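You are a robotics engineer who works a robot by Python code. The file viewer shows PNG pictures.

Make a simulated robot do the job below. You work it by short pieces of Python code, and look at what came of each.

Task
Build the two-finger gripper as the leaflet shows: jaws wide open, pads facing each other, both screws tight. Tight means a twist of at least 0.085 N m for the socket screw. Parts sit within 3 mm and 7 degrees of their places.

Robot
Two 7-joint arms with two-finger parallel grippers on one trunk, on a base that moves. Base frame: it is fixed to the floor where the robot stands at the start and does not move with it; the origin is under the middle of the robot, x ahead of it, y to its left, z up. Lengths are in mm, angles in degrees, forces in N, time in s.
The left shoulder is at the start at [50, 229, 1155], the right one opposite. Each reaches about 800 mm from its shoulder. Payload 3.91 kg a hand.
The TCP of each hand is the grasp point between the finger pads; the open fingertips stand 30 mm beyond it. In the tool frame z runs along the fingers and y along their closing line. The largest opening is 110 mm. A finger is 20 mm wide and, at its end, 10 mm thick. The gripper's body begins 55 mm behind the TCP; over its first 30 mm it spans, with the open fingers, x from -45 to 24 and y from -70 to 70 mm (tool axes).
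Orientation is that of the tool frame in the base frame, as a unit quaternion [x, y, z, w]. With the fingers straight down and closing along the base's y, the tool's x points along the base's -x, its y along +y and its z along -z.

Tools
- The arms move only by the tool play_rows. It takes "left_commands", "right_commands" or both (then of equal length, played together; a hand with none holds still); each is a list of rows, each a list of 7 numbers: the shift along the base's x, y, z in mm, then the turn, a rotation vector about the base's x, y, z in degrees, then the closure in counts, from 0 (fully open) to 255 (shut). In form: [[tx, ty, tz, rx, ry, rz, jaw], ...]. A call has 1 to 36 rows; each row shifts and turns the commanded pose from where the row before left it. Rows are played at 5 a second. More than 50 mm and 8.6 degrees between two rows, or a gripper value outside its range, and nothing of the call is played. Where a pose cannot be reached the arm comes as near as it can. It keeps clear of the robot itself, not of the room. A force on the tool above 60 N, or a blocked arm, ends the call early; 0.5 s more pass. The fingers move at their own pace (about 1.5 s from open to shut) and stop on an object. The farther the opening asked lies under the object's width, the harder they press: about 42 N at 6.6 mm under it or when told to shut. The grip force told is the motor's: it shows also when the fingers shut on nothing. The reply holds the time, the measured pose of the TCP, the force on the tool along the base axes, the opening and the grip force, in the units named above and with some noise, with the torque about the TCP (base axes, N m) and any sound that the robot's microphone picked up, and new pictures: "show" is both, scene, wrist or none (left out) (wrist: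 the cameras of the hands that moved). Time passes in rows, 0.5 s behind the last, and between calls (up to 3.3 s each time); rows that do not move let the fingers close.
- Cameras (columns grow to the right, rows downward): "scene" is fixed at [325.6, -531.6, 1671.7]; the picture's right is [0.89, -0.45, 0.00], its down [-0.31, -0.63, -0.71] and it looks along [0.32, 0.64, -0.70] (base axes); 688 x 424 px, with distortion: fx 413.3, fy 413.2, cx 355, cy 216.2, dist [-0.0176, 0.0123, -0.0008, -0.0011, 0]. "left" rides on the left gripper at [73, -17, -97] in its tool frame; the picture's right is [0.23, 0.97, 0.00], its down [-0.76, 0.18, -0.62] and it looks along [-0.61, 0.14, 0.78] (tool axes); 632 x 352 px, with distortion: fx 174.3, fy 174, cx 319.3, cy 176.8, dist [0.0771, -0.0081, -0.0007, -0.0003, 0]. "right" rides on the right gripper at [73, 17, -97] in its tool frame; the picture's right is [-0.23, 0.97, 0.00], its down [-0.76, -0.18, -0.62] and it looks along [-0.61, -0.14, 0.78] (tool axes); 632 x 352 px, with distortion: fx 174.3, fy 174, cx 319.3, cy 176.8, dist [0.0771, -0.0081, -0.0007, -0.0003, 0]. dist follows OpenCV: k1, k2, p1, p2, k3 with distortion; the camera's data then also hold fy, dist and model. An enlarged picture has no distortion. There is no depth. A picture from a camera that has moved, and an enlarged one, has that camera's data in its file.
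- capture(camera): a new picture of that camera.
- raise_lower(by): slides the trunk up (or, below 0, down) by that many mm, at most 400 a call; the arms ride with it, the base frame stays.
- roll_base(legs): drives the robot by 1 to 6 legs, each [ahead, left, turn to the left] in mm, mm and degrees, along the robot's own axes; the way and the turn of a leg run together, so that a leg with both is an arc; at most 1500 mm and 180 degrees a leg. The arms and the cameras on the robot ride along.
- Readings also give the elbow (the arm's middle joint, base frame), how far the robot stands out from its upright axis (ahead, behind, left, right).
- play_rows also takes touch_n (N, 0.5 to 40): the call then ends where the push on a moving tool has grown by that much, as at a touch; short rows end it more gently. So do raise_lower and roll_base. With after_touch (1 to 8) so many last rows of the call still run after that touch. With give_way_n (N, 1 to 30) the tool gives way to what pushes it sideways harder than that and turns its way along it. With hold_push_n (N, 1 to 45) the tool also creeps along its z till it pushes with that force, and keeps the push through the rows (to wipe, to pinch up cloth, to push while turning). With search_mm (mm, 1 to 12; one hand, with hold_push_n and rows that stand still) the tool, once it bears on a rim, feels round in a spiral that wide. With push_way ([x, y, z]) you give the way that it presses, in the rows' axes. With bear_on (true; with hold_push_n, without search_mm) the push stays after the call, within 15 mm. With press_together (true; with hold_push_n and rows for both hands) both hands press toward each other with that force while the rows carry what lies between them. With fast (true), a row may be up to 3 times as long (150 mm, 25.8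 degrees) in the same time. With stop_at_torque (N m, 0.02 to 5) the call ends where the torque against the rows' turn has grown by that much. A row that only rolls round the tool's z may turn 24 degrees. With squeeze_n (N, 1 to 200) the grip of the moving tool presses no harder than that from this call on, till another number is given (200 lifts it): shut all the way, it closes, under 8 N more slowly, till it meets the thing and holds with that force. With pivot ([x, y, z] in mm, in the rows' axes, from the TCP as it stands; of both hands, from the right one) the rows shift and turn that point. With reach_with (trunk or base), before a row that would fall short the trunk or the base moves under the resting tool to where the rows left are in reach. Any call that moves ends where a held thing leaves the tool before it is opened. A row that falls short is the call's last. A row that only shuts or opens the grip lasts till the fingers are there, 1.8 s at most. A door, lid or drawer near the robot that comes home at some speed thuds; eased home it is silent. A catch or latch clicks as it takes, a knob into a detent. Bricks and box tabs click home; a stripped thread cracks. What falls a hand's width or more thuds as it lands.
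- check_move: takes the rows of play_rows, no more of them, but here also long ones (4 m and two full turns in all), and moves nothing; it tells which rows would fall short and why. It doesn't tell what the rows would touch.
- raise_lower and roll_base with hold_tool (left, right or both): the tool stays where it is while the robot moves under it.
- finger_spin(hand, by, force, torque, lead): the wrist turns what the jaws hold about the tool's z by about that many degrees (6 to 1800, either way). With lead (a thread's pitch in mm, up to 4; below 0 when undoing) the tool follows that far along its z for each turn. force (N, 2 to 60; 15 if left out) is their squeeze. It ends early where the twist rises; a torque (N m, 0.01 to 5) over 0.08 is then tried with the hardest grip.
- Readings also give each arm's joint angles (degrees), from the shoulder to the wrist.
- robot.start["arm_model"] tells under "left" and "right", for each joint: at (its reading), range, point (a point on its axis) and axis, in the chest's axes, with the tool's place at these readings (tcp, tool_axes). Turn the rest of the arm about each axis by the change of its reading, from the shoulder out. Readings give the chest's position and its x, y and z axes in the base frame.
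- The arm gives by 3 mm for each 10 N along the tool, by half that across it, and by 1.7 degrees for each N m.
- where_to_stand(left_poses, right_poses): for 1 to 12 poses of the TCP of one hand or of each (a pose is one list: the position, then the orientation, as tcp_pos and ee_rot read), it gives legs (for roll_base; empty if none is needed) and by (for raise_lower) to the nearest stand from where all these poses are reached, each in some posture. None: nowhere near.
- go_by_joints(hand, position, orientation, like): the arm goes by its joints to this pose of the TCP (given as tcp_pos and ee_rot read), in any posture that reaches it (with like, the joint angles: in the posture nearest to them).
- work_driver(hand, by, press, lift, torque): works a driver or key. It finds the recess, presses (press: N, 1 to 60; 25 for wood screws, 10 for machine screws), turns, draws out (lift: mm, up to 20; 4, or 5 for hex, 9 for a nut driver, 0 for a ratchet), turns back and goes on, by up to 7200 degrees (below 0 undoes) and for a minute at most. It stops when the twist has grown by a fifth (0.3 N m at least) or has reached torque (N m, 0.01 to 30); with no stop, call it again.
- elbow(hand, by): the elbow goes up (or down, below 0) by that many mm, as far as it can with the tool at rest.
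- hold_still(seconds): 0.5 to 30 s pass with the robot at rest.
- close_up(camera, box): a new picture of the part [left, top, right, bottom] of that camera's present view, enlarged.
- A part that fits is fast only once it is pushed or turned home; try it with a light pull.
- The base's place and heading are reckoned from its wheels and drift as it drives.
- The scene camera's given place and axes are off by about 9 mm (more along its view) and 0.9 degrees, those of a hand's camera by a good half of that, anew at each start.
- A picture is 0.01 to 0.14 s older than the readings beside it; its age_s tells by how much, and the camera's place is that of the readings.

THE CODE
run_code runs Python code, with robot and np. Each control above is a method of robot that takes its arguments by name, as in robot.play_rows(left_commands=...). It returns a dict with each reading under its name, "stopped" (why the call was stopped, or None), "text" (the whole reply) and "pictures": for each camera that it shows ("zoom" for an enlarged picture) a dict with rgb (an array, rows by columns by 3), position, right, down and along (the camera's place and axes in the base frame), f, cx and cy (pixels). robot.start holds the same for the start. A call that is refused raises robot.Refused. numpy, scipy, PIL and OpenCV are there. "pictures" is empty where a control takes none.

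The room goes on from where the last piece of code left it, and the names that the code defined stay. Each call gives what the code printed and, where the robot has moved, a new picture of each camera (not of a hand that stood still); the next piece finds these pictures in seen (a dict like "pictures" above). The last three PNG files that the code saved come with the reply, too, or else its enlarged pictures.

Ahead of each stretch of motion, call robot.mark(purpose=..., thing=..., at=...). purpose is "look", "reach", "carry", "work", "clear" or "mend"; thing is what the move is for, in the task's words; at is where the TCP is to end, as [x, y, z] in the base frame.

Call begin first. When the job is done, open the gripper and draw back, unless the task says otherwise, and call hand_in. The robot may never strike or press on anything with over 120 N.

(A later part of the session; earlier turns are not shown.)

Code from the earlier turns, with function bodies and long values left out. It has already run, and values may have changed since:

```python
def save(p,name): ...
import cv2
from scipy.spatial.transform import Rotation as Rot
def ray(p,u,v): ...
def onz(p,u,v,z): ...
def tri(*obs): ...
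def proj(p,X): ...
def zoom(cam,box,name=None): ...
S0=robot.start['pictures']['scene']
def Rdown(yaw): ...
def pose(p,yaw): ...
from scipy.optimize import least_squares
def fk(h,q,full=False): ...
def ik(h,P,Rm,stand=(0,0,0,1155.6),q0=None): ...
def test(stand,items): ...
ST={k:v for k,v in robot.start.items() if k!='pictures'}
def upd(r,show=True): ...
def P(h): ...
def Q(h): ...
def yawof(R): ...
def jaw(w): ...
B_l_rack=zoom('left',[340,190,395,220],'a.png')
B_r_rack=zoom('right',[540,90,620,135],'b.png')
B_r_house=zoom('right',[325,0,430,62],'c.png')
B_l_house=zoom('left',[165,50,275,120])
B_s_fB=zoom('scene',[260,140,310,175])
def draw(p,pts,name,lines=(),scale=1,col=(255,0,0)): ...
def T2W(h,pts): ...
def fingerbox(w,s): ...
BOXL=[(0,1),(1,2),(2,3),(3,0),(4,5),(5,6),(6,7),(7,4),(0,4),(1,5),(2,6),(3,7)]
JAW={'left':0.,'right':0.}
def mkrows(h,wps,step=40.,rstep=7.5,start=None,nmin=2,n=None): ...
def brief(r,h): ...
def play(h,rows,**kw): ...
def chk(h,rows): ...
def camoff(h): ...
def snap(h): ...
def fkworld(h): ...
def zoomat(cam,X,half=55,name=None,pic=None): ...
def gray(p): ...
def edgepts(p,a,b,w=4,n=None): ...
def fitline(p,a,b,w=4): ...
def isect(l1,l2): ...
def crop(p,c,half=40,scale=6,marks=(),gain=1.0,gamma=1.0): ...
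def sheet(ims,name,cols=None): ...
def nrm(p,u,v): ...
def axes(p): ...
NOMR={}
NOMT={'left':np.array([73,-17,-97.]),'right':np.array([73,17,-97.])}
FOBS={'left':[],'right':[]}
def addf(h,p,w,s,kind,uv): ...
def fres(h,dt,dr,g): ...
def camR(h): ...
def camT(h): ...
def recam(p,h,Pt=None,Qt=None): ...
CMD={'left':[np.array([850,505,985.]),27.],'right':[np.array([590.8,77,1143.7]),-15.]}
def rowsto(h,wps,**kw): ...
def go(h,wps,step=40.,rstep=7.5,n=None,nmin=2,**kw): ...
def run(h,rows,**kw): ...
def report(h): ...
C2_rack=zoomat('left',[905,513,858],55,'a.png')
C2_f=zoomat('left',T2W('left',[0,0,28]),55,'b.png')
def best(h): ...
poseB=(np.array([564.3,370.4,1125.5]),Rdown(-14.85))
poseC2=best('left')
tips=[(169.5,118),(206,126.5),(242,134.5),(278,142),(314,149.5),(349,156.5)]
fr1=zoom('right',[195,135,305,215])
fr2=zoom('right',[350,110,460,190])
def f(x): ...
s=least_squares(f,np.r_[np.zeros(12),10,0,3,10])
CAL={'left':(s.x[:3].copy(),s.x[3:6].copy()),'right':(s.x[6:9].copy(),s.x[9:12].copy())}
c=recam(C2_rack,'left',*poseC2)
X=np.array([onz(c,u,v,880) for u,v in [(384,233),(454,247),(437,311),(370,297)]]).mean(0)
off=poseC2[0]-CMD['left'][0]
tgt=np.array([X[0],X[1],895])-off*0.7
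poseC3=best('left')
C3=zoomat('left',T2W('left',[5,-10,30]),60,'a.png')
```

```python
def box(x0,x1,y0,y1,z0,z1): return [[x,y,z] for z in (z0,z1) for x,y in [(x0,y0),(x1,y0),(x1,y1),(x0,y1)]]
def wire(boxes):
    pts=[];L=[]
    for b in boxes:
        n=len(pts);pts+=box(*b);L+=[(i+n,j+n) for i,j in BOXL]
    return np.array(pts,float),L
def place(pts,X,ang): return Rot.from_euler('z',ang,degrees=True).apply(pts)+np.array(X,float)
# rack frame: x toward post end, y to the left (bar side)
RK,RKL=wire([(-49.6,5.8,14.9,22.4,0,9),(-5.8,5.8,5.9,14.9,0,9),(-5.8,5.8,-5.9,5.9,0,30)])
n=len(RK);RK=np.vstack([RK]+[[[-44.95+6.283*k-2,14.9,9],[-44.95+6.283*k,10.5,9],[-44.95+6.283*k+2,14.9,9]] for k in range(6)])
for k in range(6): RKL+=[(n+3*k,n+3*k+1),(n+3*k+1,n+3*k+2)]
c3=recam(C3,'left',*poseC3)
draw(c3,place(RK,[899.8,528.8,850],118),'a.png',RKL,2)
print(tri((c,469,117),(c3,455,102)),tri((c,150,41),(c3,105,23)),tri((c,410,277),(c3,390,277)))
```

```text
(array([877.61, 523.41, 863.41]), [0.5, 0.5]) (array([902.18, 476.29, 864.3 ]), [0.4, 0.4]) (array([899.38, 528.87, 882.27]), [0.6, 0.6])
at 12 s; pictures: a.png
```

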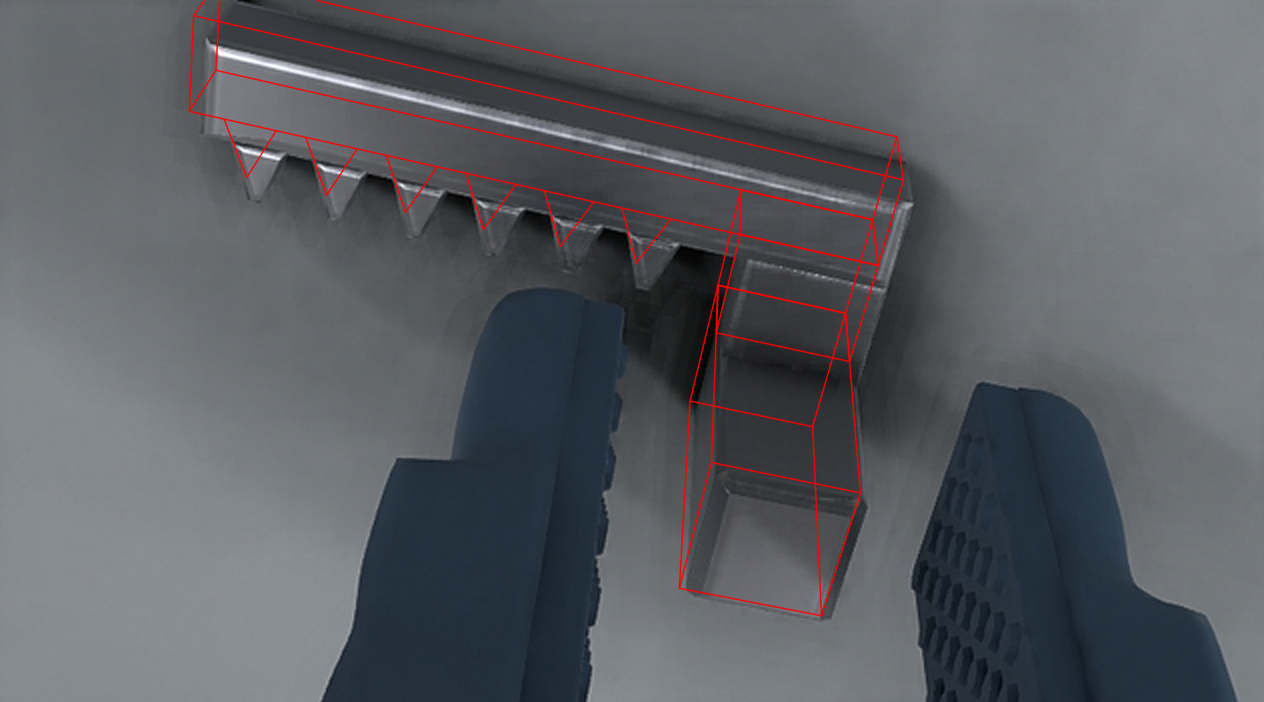

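```python
run('left',[[0,-0.5,3,0,0,0,jaw(18)],[0,0,0,0,0,0,255],[0,0,0,0,0,0,255]])
poseC4=best('left');C4=zoomat('left',T2W('left',[8,-10,32]),60,'a.png')
robot.mark(purpose='carry',thing='second rack',at=[640,470,1040])
rows=rowsto('left',[([897,527,930],28,0),([800,520,990],15,0),([640,470,1040],-20,0)]);chk('left',rows)
```

```text
t 13.0 left [899.7, 527.5, 897.2] yaw 28.1 tilt [-0.11 -0.03] F [-0.9, 0.0, -0.4] M [-0.02, 0.01, -0.02] w 10.8 gf 42.2 chest [224.7, 275.7, 1154.8] stopped: None
   > left joints allow a turn about the tool's z of: [40.0, -300.0]
   cmd [899.73 526.83 898.12] 28.0 | read-cmd [-0.03  0.67 -0.92] cam-cmd [1.64 2.05 0.28] fk-cmd [-0.57  2.53 -0.73]
   rot err read [-0.03  0.11  0.13] cam [-0.14  0.15  0.16] fk [-0.01  0.14  0.18]
11 rows: every row is in reach
at 13 s; pictures: scene, left, a.png
```

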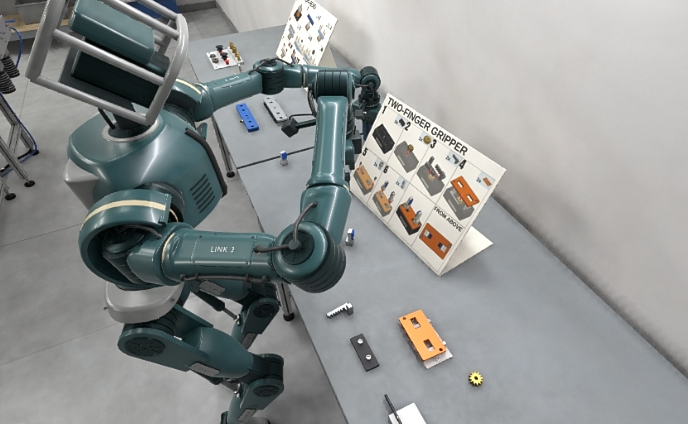

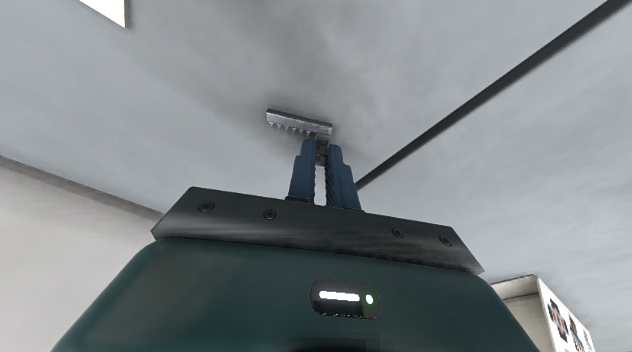

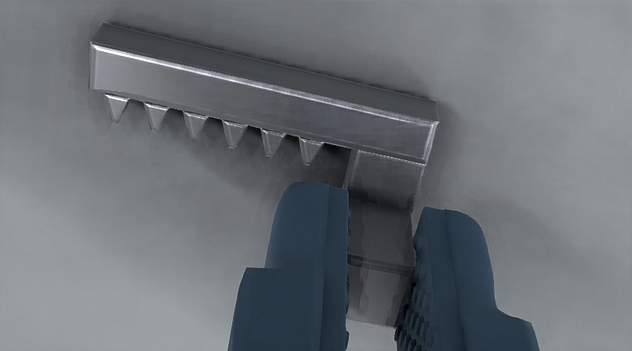

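```python
robot.mark(purpose='carry',thing='second rack',at=[600,400,1000])
go('left',[([898,527,925],28,0),([810,510,975],10,0),([689,450,1000],-25,0)])
r=upd(robot.roll_base(legs=[[-6,-165,15]]))
```

```text
t 14.9 left [779.0, 498.2, 984.5] yaw -1.3 tilt [0.35 0.11] F [-0.1, -0.5, -0.1] M [-0.01, -0.01, 0.05] w 0.0 gf 32.4 chest [226.8, 274.9, 1160.1] stopped: stopped in row 8 (left hand): the held thing left the tool; the commanded pose is now the measured one
   > left joints allow a turn about the tool's z of: [30.0, -300.0]
   > stopped in row 8 (left hand): the held thing left the tool; the commanded pose is now the measured one
   cmd [ 689.  450. 1000.] -25.0 | read-cmd [ 90.   48.2 -15.5] cam-cmd [ 89.94  19.96 -14.1 ] fk-cmd [ 91.04  48.84 -14.35]
   rot err read [ 0.04 -0.36 23.74] cam [ 0.04 -0.37 23.85] fk [ 0.06 -0.31 23.83]
time_s: 17.1
left_tcp_pos: [671.7, 476.7, 985.7]
left_ee_rot: [-0.124, 0.992, 0.001, 0.004]
left_force: [0.3, 0.3, -0.1]
left_moment: [-0.03, -0.03, 0.0]
left_gripper_width: 0.0
left_gripper_force: 32.6
left_joint angles: [89.7, 62.8, -86.6, 94.0, -90.4, 92.8, -135.0]
left_elbow: [403.4, 610.8, 1162.6]
right_tcp_pos: [603.2, 19.8, 1143.8]
right_ee_rot: [-0.003, 1.0, -0.001, 0.0]
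right_force: [0.8, -0.5, -0.7]
right_moment: [0.0, -0.01, -0.03]
right_gripper_width: 109.7
right_gripper_force: 0.1
right_joint angles: [102.2, 29.5, -72.6, 101.6, -74.0, 110.3, -103.3]
right_elbow: [521.5, -249.2, 1224.6]
trunk travel left (down, up): [-380.0, 123.0]
robot x, y, heading: [194.8, 114.4, 0.7]
stands out: [525.0, 295.0, 558.0, 430.0]
chest position: [197.1, 114.1, 1161.8]
chest axes: [[1.0, 0.007, -0.0002], [-0.007, 1.0, -0.0003], [0.0002, 0.0003, 1.0]]
at 17 s; pictures: scene, right, left
```

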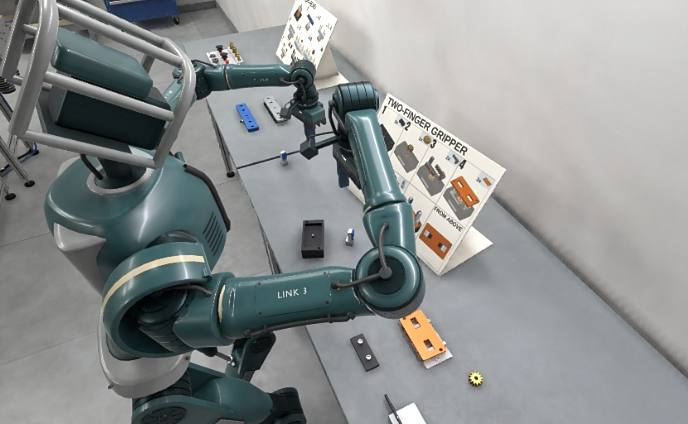

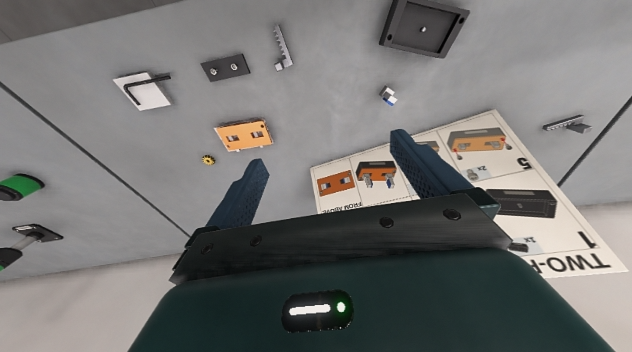

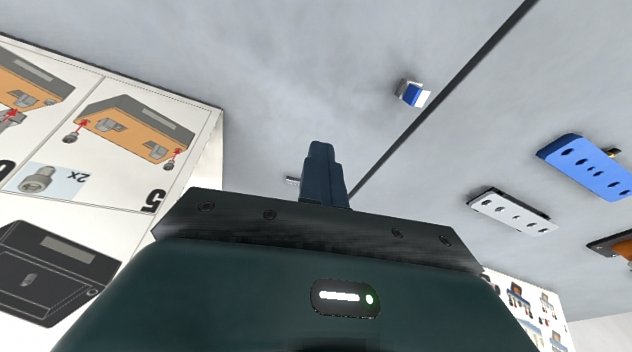

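```python
A_S=seen['scene'];A_R=seen['right'];A_L=seen['left']
poseA_R=best('right');poseA_L=best('left')
A_r_rack=zoom('right',[530,105,605,147],'a.png')
A_l_tip=zoom('left',[270,130,380,200],'b.png')
A_s_tip=zoom('scene',[280,115,350,165],'c.png')
A_r_house=zoom('right',[365,0,480,64]);A_r_gear=zoom('right',[180,140,240,175]);A_r_rack1=zoom('right',[235,18,335,76]);A_r_fA=zoom('right',[358,78,418,112])
A_r_cover=zoom('right',[200,110,290,160]);A_r_screws=zoom('right',[185,45,265,90]);A_r_key=zoom('right',[100,62,190,114])
A_l_fB=zoom('left',[375,72,450,114])
print(poseA_L[0],poseA_R[0])
```

```text
[672.4  476.17 987.63] [ 602.78   19.42 1144.84]
at 17 s; pictures: a.png, b.png, c.png
```

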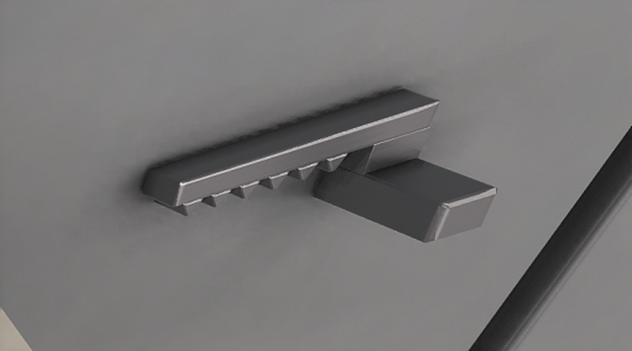

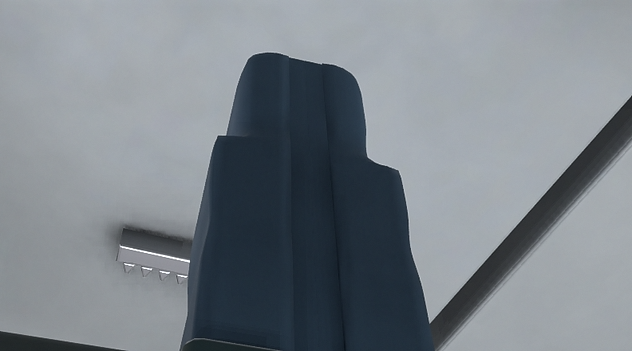

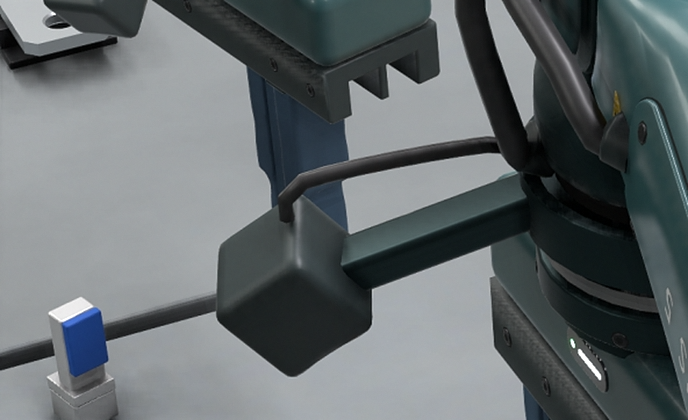

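```python
for name,cal in (('cal',dict(CAL)),('nom',{'left':(np.zeros(3),CAL['left'][1]),'right':(np.zeros(3),CAL['right'][1])})):
    keep=CAL;CAL=cal
    ar=recam(A_r_rack,'right',*poseA_R);al=recam(A_l_tip,'left',*poseA_L)
    print(name,'tb_f',tri((ar,180,183),(al,119,247)))
    z=862 if name=='cal' else 854
    print(onz(ar,180,183,z),onz(ar,439,102,z),onz(ar,465,213,z+21),onz(al,119,247,z))
    br=recam(B_r_rack,'right',np.array([590.8,77,1143.7]),Rdown(-14.85));bl=recam(B_l_rack,'left',*poseB)
    print(' B: tb_p',tri((bl,377,134),(br,391,118)),'post',tri((bl,402,249),(br,474,208)))
    bh=recam(B_r_house,'right',np.array([590.8,77,1143.7]),Rdown(-14.85));lh=recam(B_l_house,'left',*poseB)
    print(' B: holes',tri((bh,507,70),(lh,443,204)),tri((bh,129,262),(lh,153,189)))
    CAL=keep
# the right fingertips as seen by the left camera
print(proj(A_L,T2W('right',[[0,60,30],[0,-60,30]])),proj(A_R,T2W('left',[[0,0,30]])))
print(proj(A_S,T2W('right',[[0,60,30],[0,-60,30]])),proj(A_S,T2W('left',[[0,0,30]])))
sz=zoom('scene',[315,150,385,200]);draw(sz,T2W('right',fingerbox(110,1)),'a.png',BOXL,2)
draw(B_s_fB,Rdown(-14.85).apply(np.array(fingerbox(110,-1)))+poseB[0],'b.png',BOXL,1)
```

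```text
cal tb_f (array([804.11, 477.89, 853.73]), [1.5, 1.5])
[796.44 467.32 862.  ] [786.13 520.24 862.  ] [806.38 517.14 883.  ] [798.96 476.82 862.  ]
 B: tb_p (array([885.84, 526.48, 853.33]), [3.4, 3.4]) post (array([907.79, 531.55, 873.87]), [3.7, 3.7])
 B: holes (array([563.74, 240.68, 879.23]), [0.9, 0.9]) (array([555.34, 138.95, 880.64]), [1.1, 1.1])
nom tb_f (array([810.82, 482.09, 844.66]), [0.2, 0.2])
[804.49 471.8  854.  ] [794.13 525.   854.  ] [814.57 522.03 875.  ] [802.5  480.45 854.  ]
 B: tb_p (array([893.83, 528.87, 844.17]), [1.9, 1.9]) post (array([916.02, 534.04, 864.7 ]), [2.3, 2.3])
 B: holes (array([569.99, 241.91, 870.28]), [0.2, 0.2]) (array([561.66, 139.49, 870.93]), [0.0, 0.0])
[[810.06 348.15]
 [822.25 357.81]] [[700.95  56.35]]
[[343.05 181.93]
 [370.18 217.63]] [[308.67 140.52]]
at 17 s; pictures: a.png, b.png
```

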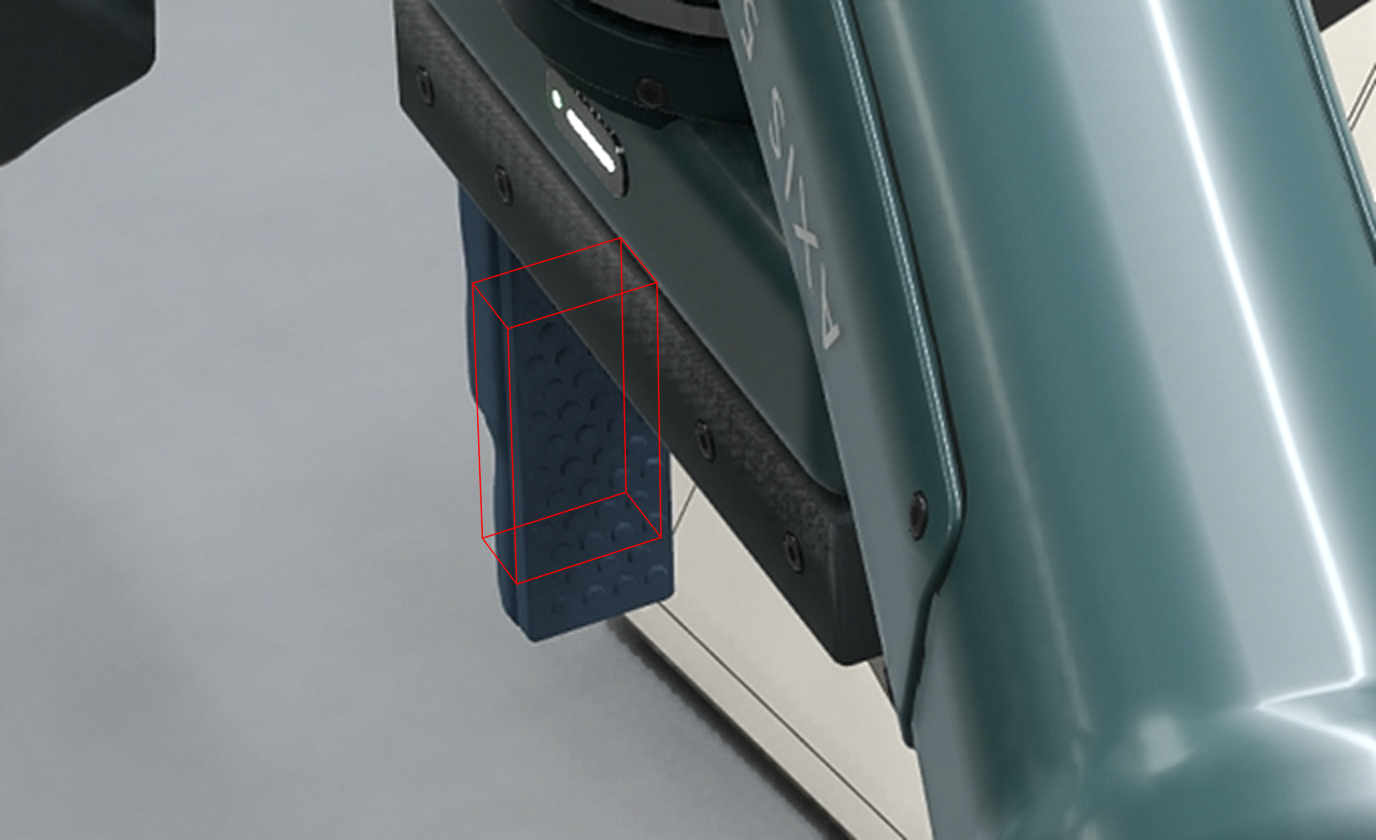

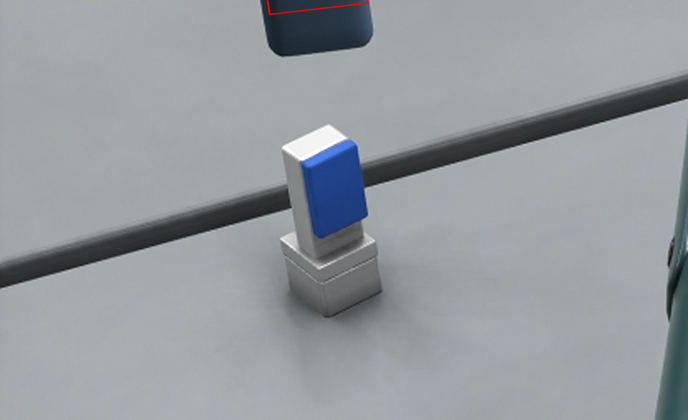

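```python
body=np.array(box(-45,24,-70,70,-55,-85))
pts=np.vstack([body,fingerbox(110,1),fingerbox(110,-1)]);LL=BOXL+[(i+8,j+8) for i,j in BOXL]+[(i+16,j+16) for i,j in BOXL]
sz2=zoom('scene',[315,135,410,225]);draw(sz2,poseA_R[1].apply(pts)+poseA_R[0],'a.png',LL,2)
def toolcam(p,h,cal=True):
    M=(camR(h) if cal else NOMR[h]).as_matrix();q=dict(p);q.update(position=camT(h) if cal else NOMT[h],right=M[:,0],down=M[:,1],along=M[:,2]);return q
zz=zoom('right',[160,110,540,320])
draw(toolcam(zz,'right',False),pts,'b.png',LL,2)
draw(toolcam(zz,'right',True),pts,'c.png',LL,2)
```

```text
at 17 s; pictures: a.png, b.png, c.png
```

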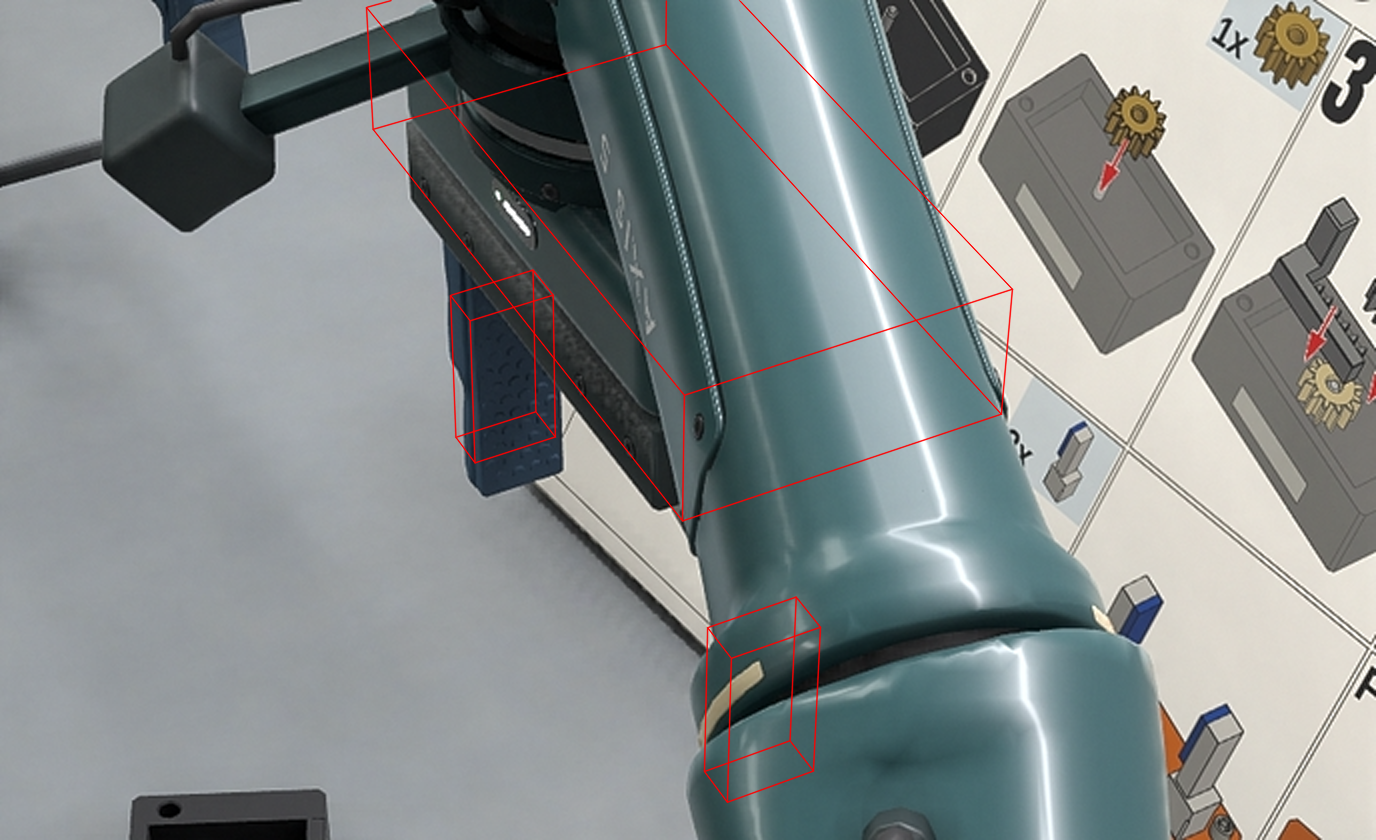

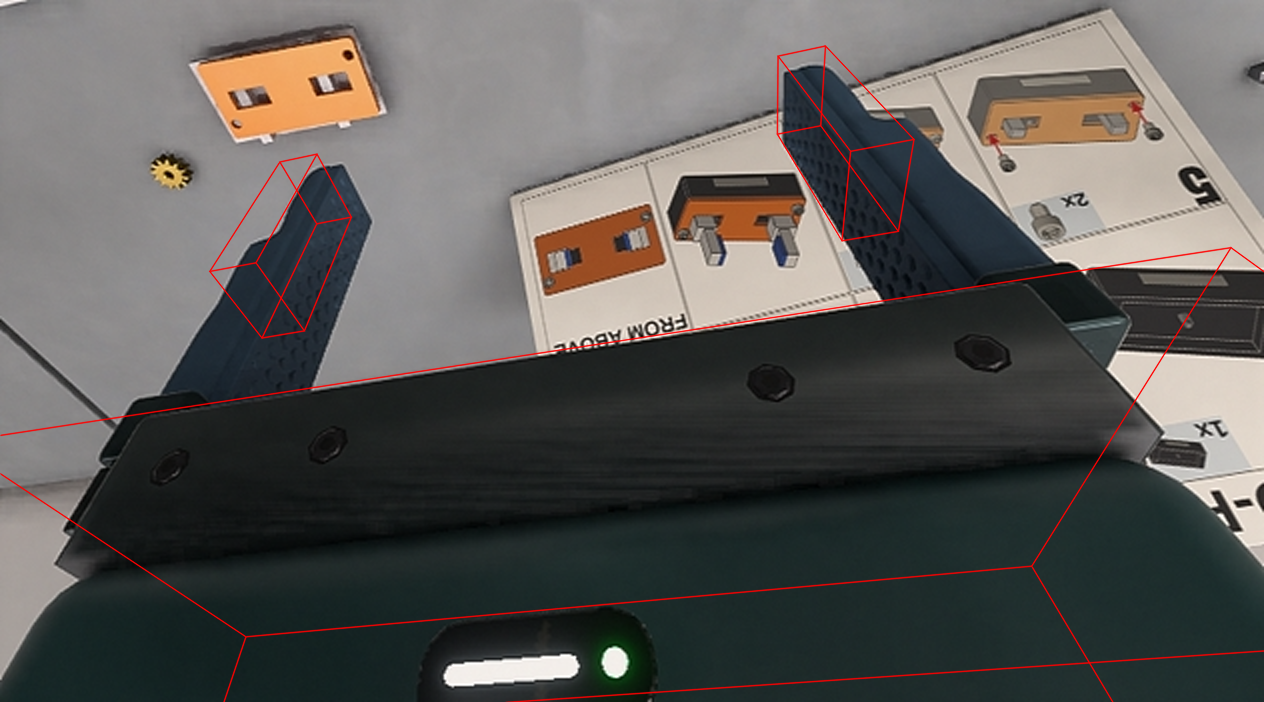

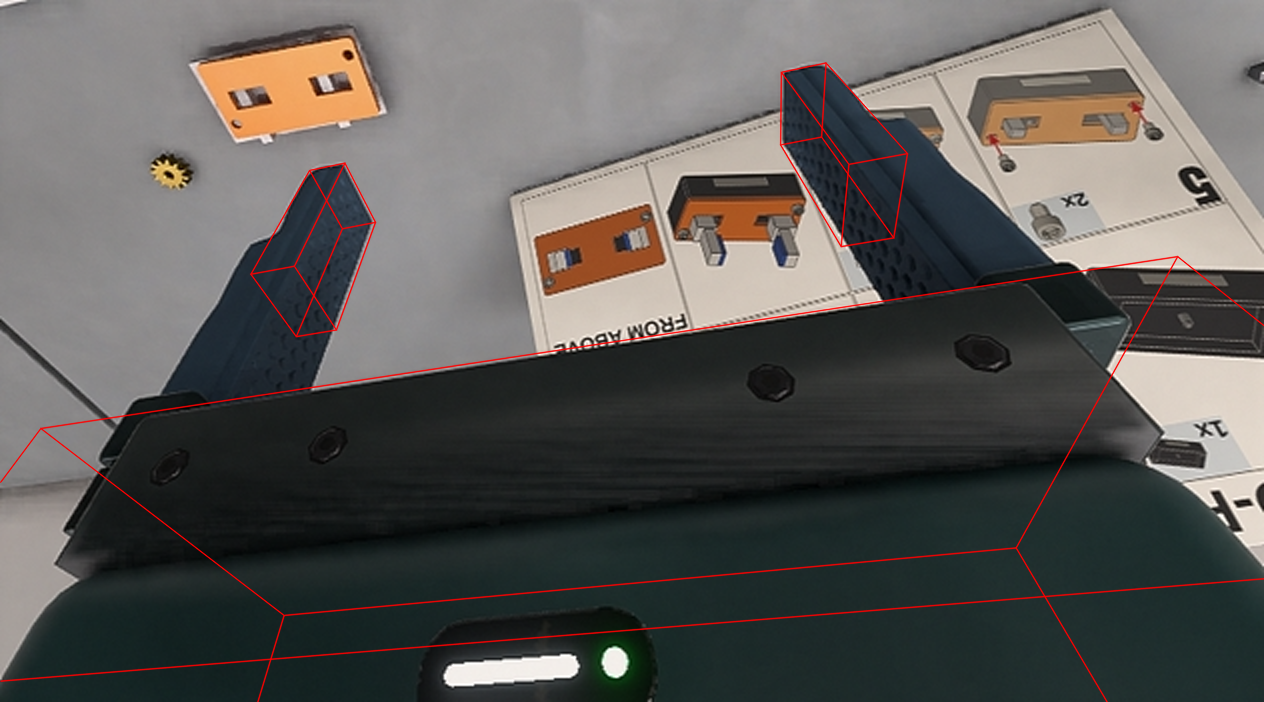

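```python
class Stopped(Exception): pass
CHXY=[np.array(ST['chest position'][:2])]
CHAX=[np.array(ST['chest axes'])]
def fkworld(h):
    c=np.array(ST['chest position'])
    if np.abs(c[:2]-CHXY[-1]).max()>0.15: CHXY.append(c[:2].copy());CHAX.append(np.array(ST['chest axes']))
    p,T=fk(h,ST[h+'_joint angles']);A=Rot.from_matrix(np.mean(CHAX,0).T).as_matrix()
    return A@p+np.r_[np.mean(CHXY,0),c[2]],Rot.from_matrix(A@T)
def report(h):
    p=robot.capture(camera=h)['pictures'][h];pb,Qb=best(h);pf,Qf=fkworld(h)
    print('   best',pb,'yaw %.2f'%yawof(Qb),'tilt',(Qb.apply([0,0,1])[:2]*57.3).round(2),'| fk-best',pf-pb,'read-best',P(h)-pb,'q',ST[h+'_joint angles'])
def rowsto(h,wps,**kw): return mkrows(h,wps,start=best(h),**kw)
def run(h,rows,ok=False,**kw):
    r=play(h,rows,**kw);report(h)
    if r['stopped'] and not ok: raise Stopped(r['stopped'])
    return r
def go(h,wps,step=40.,rstep=7.5,n=None,nmin=2,**kw):
    return run(h,rowsto(h,wps,step=step,rstep=rstep,n=n,nmin=nmin),**kw)
chk('left',rowsto('left',[([790,522,960],11,30),([812,529,930],11,30),([812,529,893],11,28)]))
robot.mark(purpose='mend',thing='second rack',at=[812,529,893])
go('left',[([780,520,962],11,32),([811,529,932],11,30)],step=35)
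poseD1=best('left');D1=zoomat('left',[812,512,862],55,'a.png')
```

```text
8 rows: every row is in reach
t 19.2 left [810.4, 529.2, 933.1] yaw 11.1 tilt [-0.03  0.34] F [-0.4, 0.1, 0.0] M [-0.03, 0.01, 0.03] w 30.3 gf 0.0 chest [196.5, 113.2, 1160.1] stopped: None
   > left joints allow a turn about the tool's z of: [0.0, -340.0]
   best [810.01 529.36 932.59] yaw 11.06 tilt [-0.13  0.28] | fk-best [-0.11 -0.45 -0.37] read-best [ 0.39 -0.16  0.51] q [85.3, 34.0, -87.0, 33.2, -92.7, 87.1, -170.2]
at 19 s; pictures: scene, left, a.png
```

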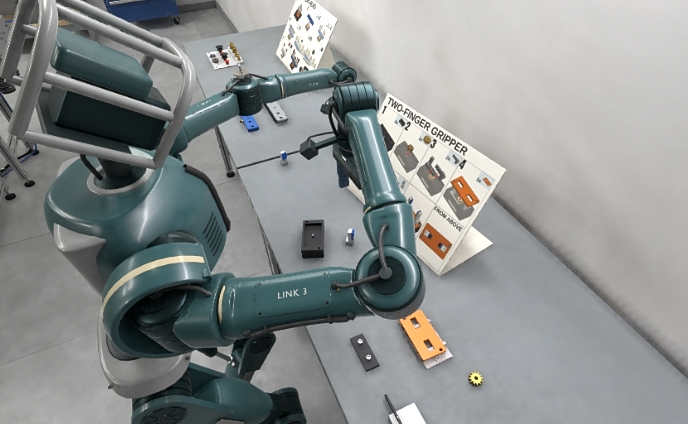

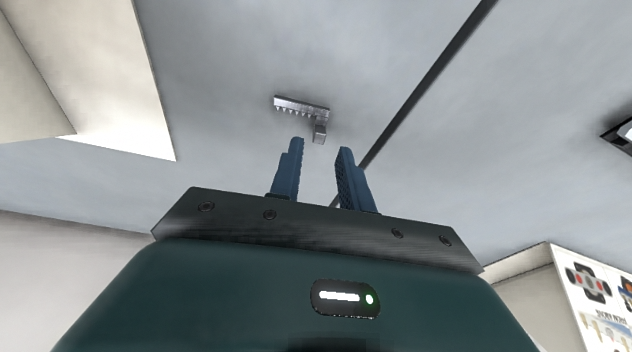

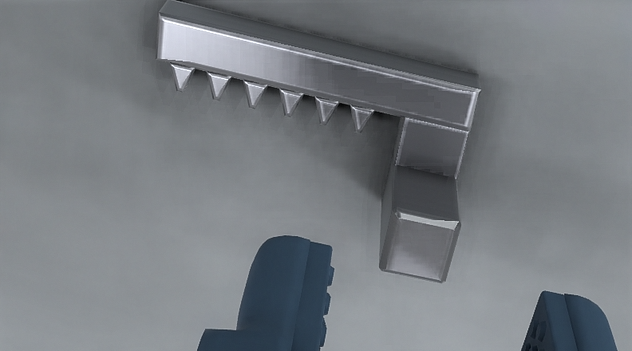

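```python
def fitpose(obs,x0,zprior=None,tilt=False):
    """obs: list of (pic, model pts Nx3, uv Nx2); returns x,y,z,ang"""
    def f(x):
        o=[]
        for p,M,uv in obs:
            M=np.array(M,float)
            if tilt: M=Rot.from_rotvec([x[4],x[5],0],degrees=True).apply(M)
            o+=list((proj(p,place(M,x[:3],x[3]))-np.array(uv)).ravel())
        if zprior: o.append((x[2]-zprior[0])/zprior[1])
        return np.array(o)
    s=least_squares(f,list(x0)+([0,0] if tilt else []),loss='soft_l1',f_scale=1.5)
    print('fit',s.x,'rms %.2f'%np.sqrt(np.mean(s.fun**2)),'sd',np.sqrt(np.diag(np.linalg.pinv(s.jac.T@s.jac))));return s.x
RT=[[-44.95+6.283*k,10.7,9] for k in range(6)]
RC=[[-49.6,22.4,9],[5.8,22.4,9],[5.8,14.9,9],[5.8,5.9,9],[-5.8,5.9,9]]
d1=recam(D1,'left',*poseD1)
x=fitpose([(d1,RT+RC,[(180.5,90),(218,98.5),(253.5,107),(289.5,115),(324.5,123.5),(359.5,131.5),(159,13),(480,89),(469,132),(458,180),(396,166)])],[812,529,852,101])
x=fitpose([(d1,RT+RC,[(180.5,90),(218,98.5),(253.5,107),(289.5,115),(324.5,123.5),(359.5,131.5),(159,13),(480,89),(469,132),(458,180),(396,166)])],[812,529,852,101],zprior=(852,0.1))
draw(d1,place(RK,x[:3],x[3]),'a.png',RKL,2)
rows=rowsto('left',[([x[0],x[1],912],x[3]-90,28),([x[0],x[1],895],x[3]-90,26)],step=14);chk('left',rows)
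```

```text
fit [809.47 529.08 850.43 101.06] rms 0.69 sd [0.21 0.07 0.53 0.17]
fit [808.92 529.01 851.95 101.09] rms 1.00 sd [0.1  0.06 0.11 0.17]
5 rows: every row is in reach
at 19 s; pictures: scene, a.png
```

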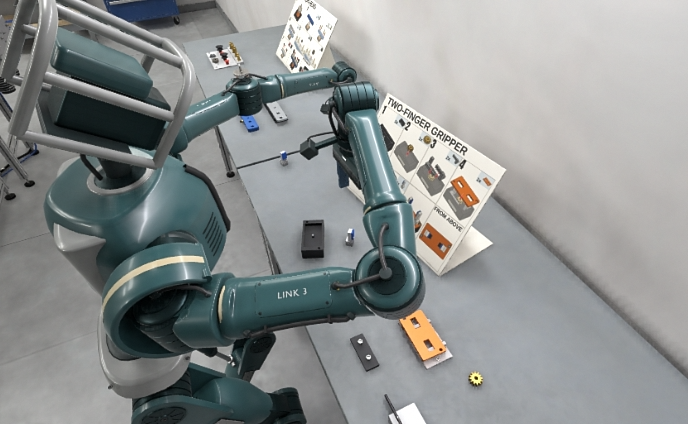

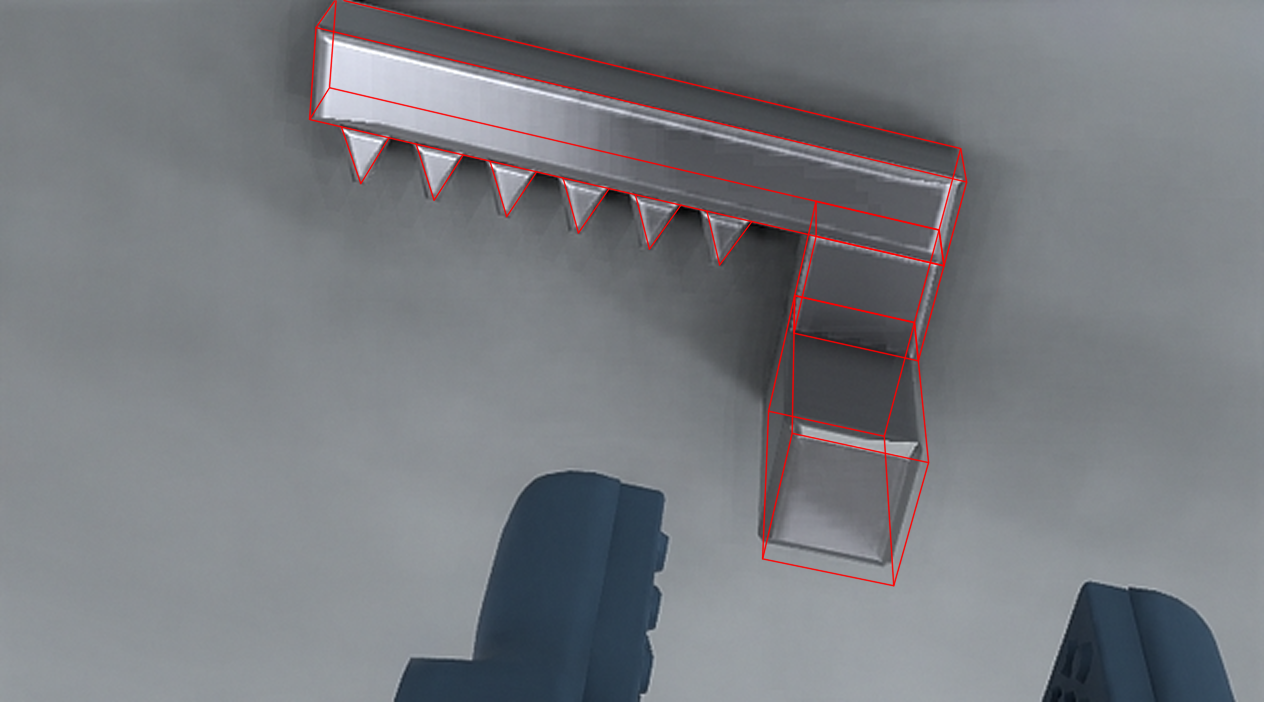

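```python
ah=recam(A_r_house,'right',*poseA_R)
sheet([cv2.resize((np.clip((A_r_house['rgb']/255.)**.6,0,1)*255).astype(np.uint8),None,fx=2,fy=2,interpolation=cv2.INTER_CUBIC)],'a.png')
bh=recam(B_r_house,'right',np.array([590.8,77,1143.7]),Rdown(-14.85));lh=recam(B_l_house,'left',*poseB)
def dropz(p,top,bot,z):
    X=onz(p,*top,z);zs=np.arange(z-60,z,.05);uv=proj(p,np.c_[np.full(len(zs),X[0]),np.full(len(zs),X[1]),zs]);e=np.linalg.norm(uv-bot,axis=1);return z-zs[e.argmin()],e.min()
print(dropz(bh,(489,41),(473,46),880),dropz(bh,(451,260),(441,248),880),dropz(lh,(171,213),(187,206),880),dropz(lh,(169,75),(186,83),880),dropz(lh,(130,47),(186,37),880),dropz(lh,(478,175),(487,167),880))
```

```text
(np.float64(11.400000000044201), np.float64(0.8219394723484723)) (np.float64(9.850000000045611), np.float64(9.961279698728635)) (np.float64(10.800000000044747), np.float64(0.7273140973049168)) (np.float64(8.750000000046612), np.float64(12.101215240722537)) (np.float64(34.55000000002315), np.float64(1.6284916932105946)) (np.float64(12.250000000043428), np.float64(0.32944893469811115))
at 19 s; pictures: a.png
```

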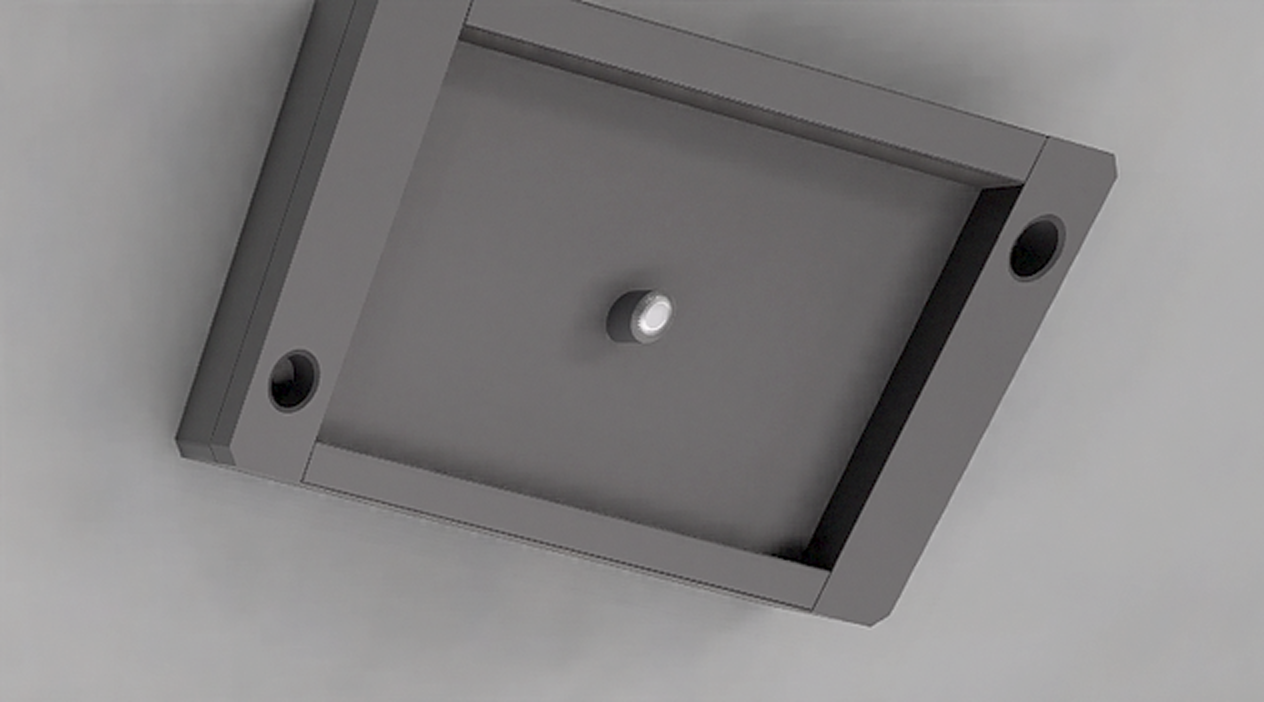

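```python
go('left',[([809.3,529.1,912],11.1,27),([809.3,529.1,893.5],11.1,24)],step=14,touch_n=8)
run('left',[[0,0,0,0,0,0,255]]*2)
poseD2=best('left');D2=zoomat('left',T2W('left',[8,-10,32]),60,'a.png')
go('left',[(poseD2[0]+[-3,-1,14],None,0)],step=8)
poseD3=best('left');D3=zoomat('left',T2W('left',[8,-10,32]),60,'b.png')
```

```text
t 21.2 left [809.0, 527.6, 890.4] yaw 11.0 tilt [ 0.04 -0.46] F [-0.3, -0.5, 1.3] M [0.02, 0.0, 0.0] w 24.3 gf 0.0 chest [196.5, 113.3, 1160.1] stopped: None
   > left joints allow a turn about the tool's z of: [0.0, -340.0]
   best [808.75 528.22 891.22] yaw 11.02 tilt [ 0.07 -0.41] | fk-best [-0.38  0.07 -0.07] read-best [ 0.25 -0.62 -0.82] q [81.1, 33.1, -86.6, 31.2, -92.2, 82.8, -171.4]
t 22.2 left [809.0, 527.6, 890.5] yaw 11.0 tilt [ 0.04 -0.46] F [-0.2, 0.7, -0.2] M [0.01, 0.01, 0.01] w 10.9 gf 41.8 chest [196.5, 113.2, 1160.1] stopped: None
   > left joints allow a turn about the tool's z of: [0.0, -340.0]
   best [808.75 528.2  891.25] yaw 11.02 tilt [ 0.07 -0.4 ] | fk-best [-0.38  0.08 -0.09] read-best [ 0.25 -0.6  -0.75] q [81.1, 33.1, -86.6, 31.2, -92.2, 82.8, -171.4]
t 23.5 left [806.9, 527.5, 905.6] yaw 11.0 tilt [ 0.16 -0.45] F [-0.9, -0.3, -0.8] M [0.02, 0.01, 0.02] w 10.9 gf 42.5 chest [196.6, 113.3, 1160.1] stopped: None
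   > left joints allow a turn about the tool's z of: [0.0, -340.0]
   best [806.55 527.46 906.15] yaw 11.01 tilt [ 0.1  -0.46] | fk-best [ 0.01 -0.31  0.24] read-best [ 0.35  0.04 -0.55] q [82.5, 34.8, -86.6, 34.6, -92.3, 84.3, -169.7]
at 23 s; pictures: scene, left, a.png, b.png
```

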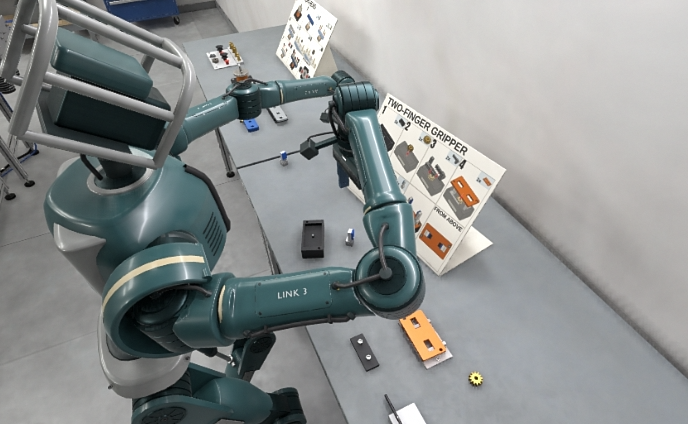

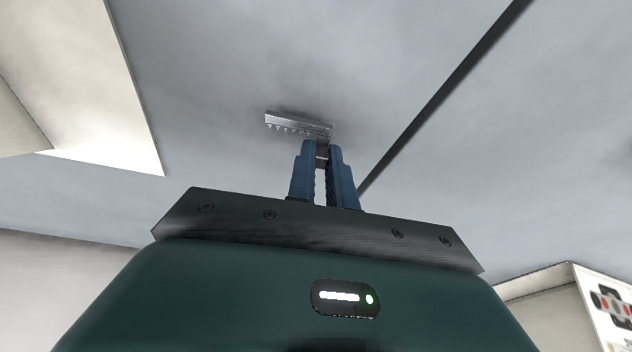

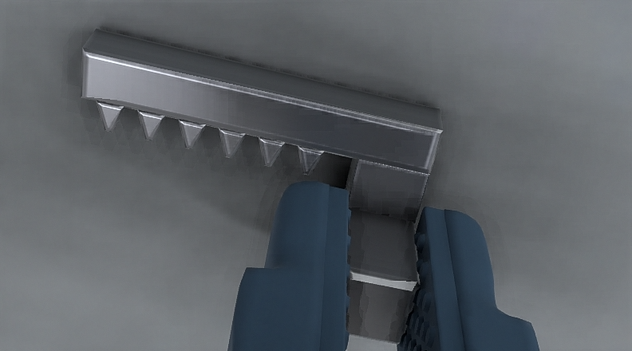

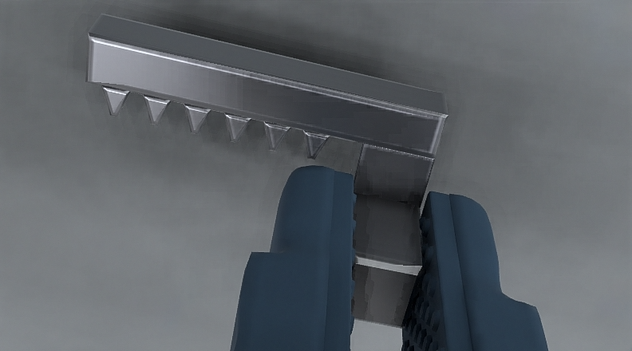

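```python
def rectify(p,c,z,half=25,res=0.08,ang=0,gamma=1.0):
    """top view on plane z; picture right = direction ang, up = ang+90"""
    n=int(2*half/res) if np.isscalar(half) else None
    hx,hy=(half,half) if np.isscalar(half) else half
    xs=np.arange(-hx,hx,res);ys=np.arange(hy,-hy,-res);gx,gy=np.meshgrid(xs,ys)
    W=place(np.c_[gx.ravel(),gy.ravel(),np.zeros(gx.size)],[c[0],c[1],z],ang)
    uv=proj(p,W).reshape(gx.shape+(2,)).astype(np.float32)
    src=(np.clip((p['rgb']/255.)**gamma,0,1)*255).astype(np.uint8)
    return cv2.remap(src,uv[...,0],uv[...,1],cv2.INTER_CUBIC)
def gridded(im,half,res,st=5):
    im=im.copy();hx,hy=(half,half) if np.isscalar(half) else half
    for x in range(-int(hx//st)*st,int(hx)+1,st):
        u=int(round((x+hx)/res));cv2.line(im,(u,0),(u,8),(255,255,0),1);cv2.putText(im,str(x),(u-8,20),0,0.35,(255,255,0),1)
    for y in range(-int(hy//st)*st,int(hy)+1,st):
        v=int(round((hy-y)/res));cv2.line(im,(0,v),(8,v),(255,255,0),1);cv2.putText(im,str(y),(10,v+4),0,0.35,(255,255,0),1)
    cv2.drawMarker(im,(int(round(hx/res)),int(round(hy/res))),(255,0,0),cv2.MARKER_CROSS,11,1)
    return im
ag=recam(A_r_gear,'right',*poseA_R)
G0=onz(recam(A_R,'right',*poseA_R),208,160,860);print(G0)
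sg=zoom('scene',[452,362,500,394])
Gs=onz(S0,476,378,851);print(Gs)
sheet([gridded(rectify(ag,G0,860),25,.08),gridded(rectify(sg,Gs,851),25,.08)],'a.png')
```

```text
[ 705.67 -303.58  860.  ]
[ 709.17 -314.48  851.  ]
at 23 s; pictures: a.png
```

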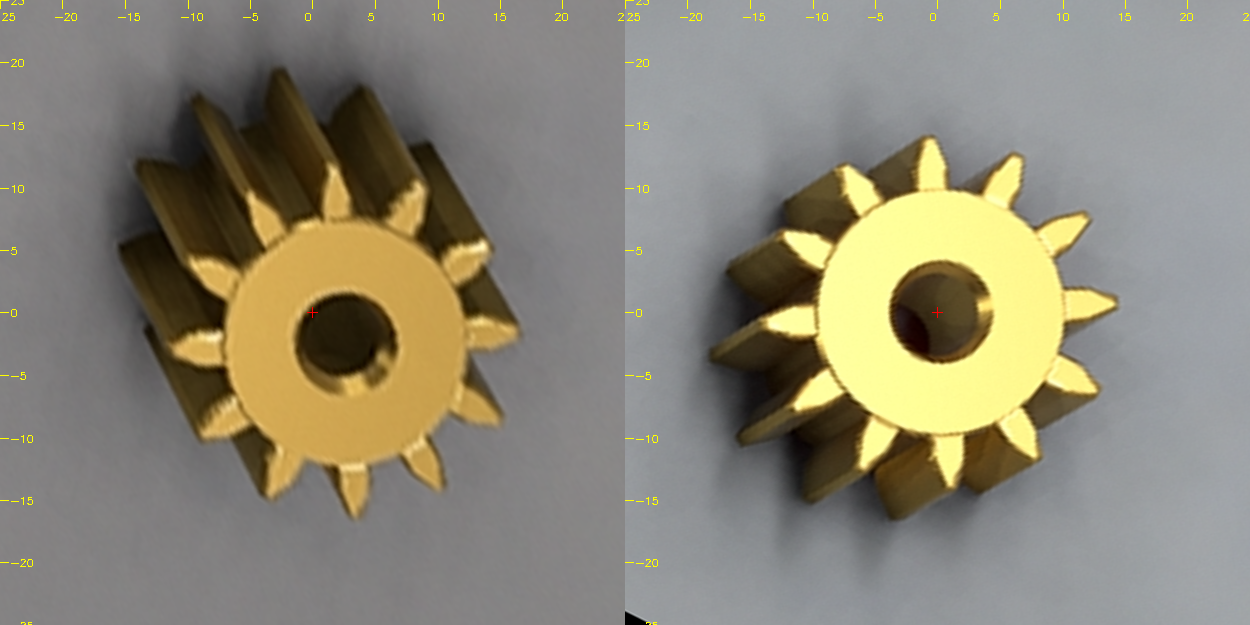

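```python
def rowsto(h,wps,fix=0.0,**kw):
    pb,Qb=best(h);Qy=Rdown(yawof(Qb))
    Q0=Rot.from_rotvec((Qb*Qy.inv()).as_rotvec()*fix)*Qy
    return mkrows(h,wps,start=(pb,Q0),**kw)
def go(h,wps,step=40.,rstep=7.5,n=None,nmin=2,fix=0.0,**kw):
    return run(h,rowsto(h,wps,fix=fix,step=step,rstep=rstep,n=n,nmin=nmin),**kw)
def go2(lw,rw,step=40.,fix=0.0,check=False,ok=False,**kw):
    a=rowsto('left',lw,step=step,fix=fix);b=rowsto('right',rw,step=step,fix=fix);n=max(len(a),len(b))
    for _ in range(3):
        a=rowsto('left',lw,n=n,fix=fix);b=rowsto('right',rw,n=n,fix=fix)
        if len(a)==len(b): break
        n=max(len(a),len(b))
    t=robot.check_move(left_commands=a,right_commands=b)['text'];print(n,'rows',t)
    if check or 'every row is in reach' not in t: return None
    r=upd(robot.play_rows(left_commands=a,right_commands=b,**kw),False);JAW['left']=a[-1][6];JAW['right']=b[-1][6]
    for h in ('left','right'): brief(r,h);report(h)
    if r['stopped'] and not ok: raise Stopped(r['stopped'])
    return r
robot.mark(purpose='reach',thing='gear',at=[708,-306,883])
go2([([720,470,925],8,0),([600,390,945],-15,0)],[([670,-200,1020],-8,70),([704,-305,925],-11.8,44)],step=35,fix=0.5)
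poseE_R=best('right');poseE_L=best('left')
E_gear=zoomat('right',[708,-306,858],52,'a.png')
E_lh=zoomat('left',[560,190,875],70,'b.png')
E_rack=zoomat('left',T2W('left',[8,-10,32]),60,'c.png')
E_R=robot.capture(camera='right')['pictures']['right']
```

```text
14 rows every row is in reach
t 26.9 left [599.1, 388.8, 943.9] yaw -14.7 tilt [-0.01 -0.11] F [0.5, 0.3, -0.1] M [0.04, -0.01, 0.02] w 10.9 gf 42.3 chest [196.7, 114.0, 1162.7] stopped: None
   > left joints allow a turn about the tool's z of: [30.0, -310.0]
   > right joints allow a turn about the tool's z of: [320.0, -20.0]
   best [599.21 389.89 943.83] yaw -14.72 tilt [-0.12 -0.11] | fk-best [-0.07  0.26 -0.53] read-best [-0.11 -1.09  0.07] q [82.0, 63.6, -86.1, 115.6, -94.4, 88.6, -143.2]
t 26.9 right [702.0, -304.3, 924.1] yaw -11.8 tilt [-0.1   0.13] F [-0.7, -0.8, -1.1] M [-0.02, -0.01, -0.01] w 43.5 gf 0.1 chest [196.7, 114.0, 1162.7] stopped: None
   > left joints allow a turn about the tool's z of: [30.0, -310.0]
   > right joints allow a turn about the tool's z of: [320.0, -20.0]
   best [ 702.95 -305.04  924.61] yaw -11.86 tilt [-0.03  0.09] | fk-best [ 0.2  -0.46  0.27] read-best [-0.95  0.74 -0.51] q [86.1, 61.9, -93.1, 79.2, -90.5, 83.2, -150.3]
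at 27 s; pictures: scene, right, left, a.png, b.png, c.png
```

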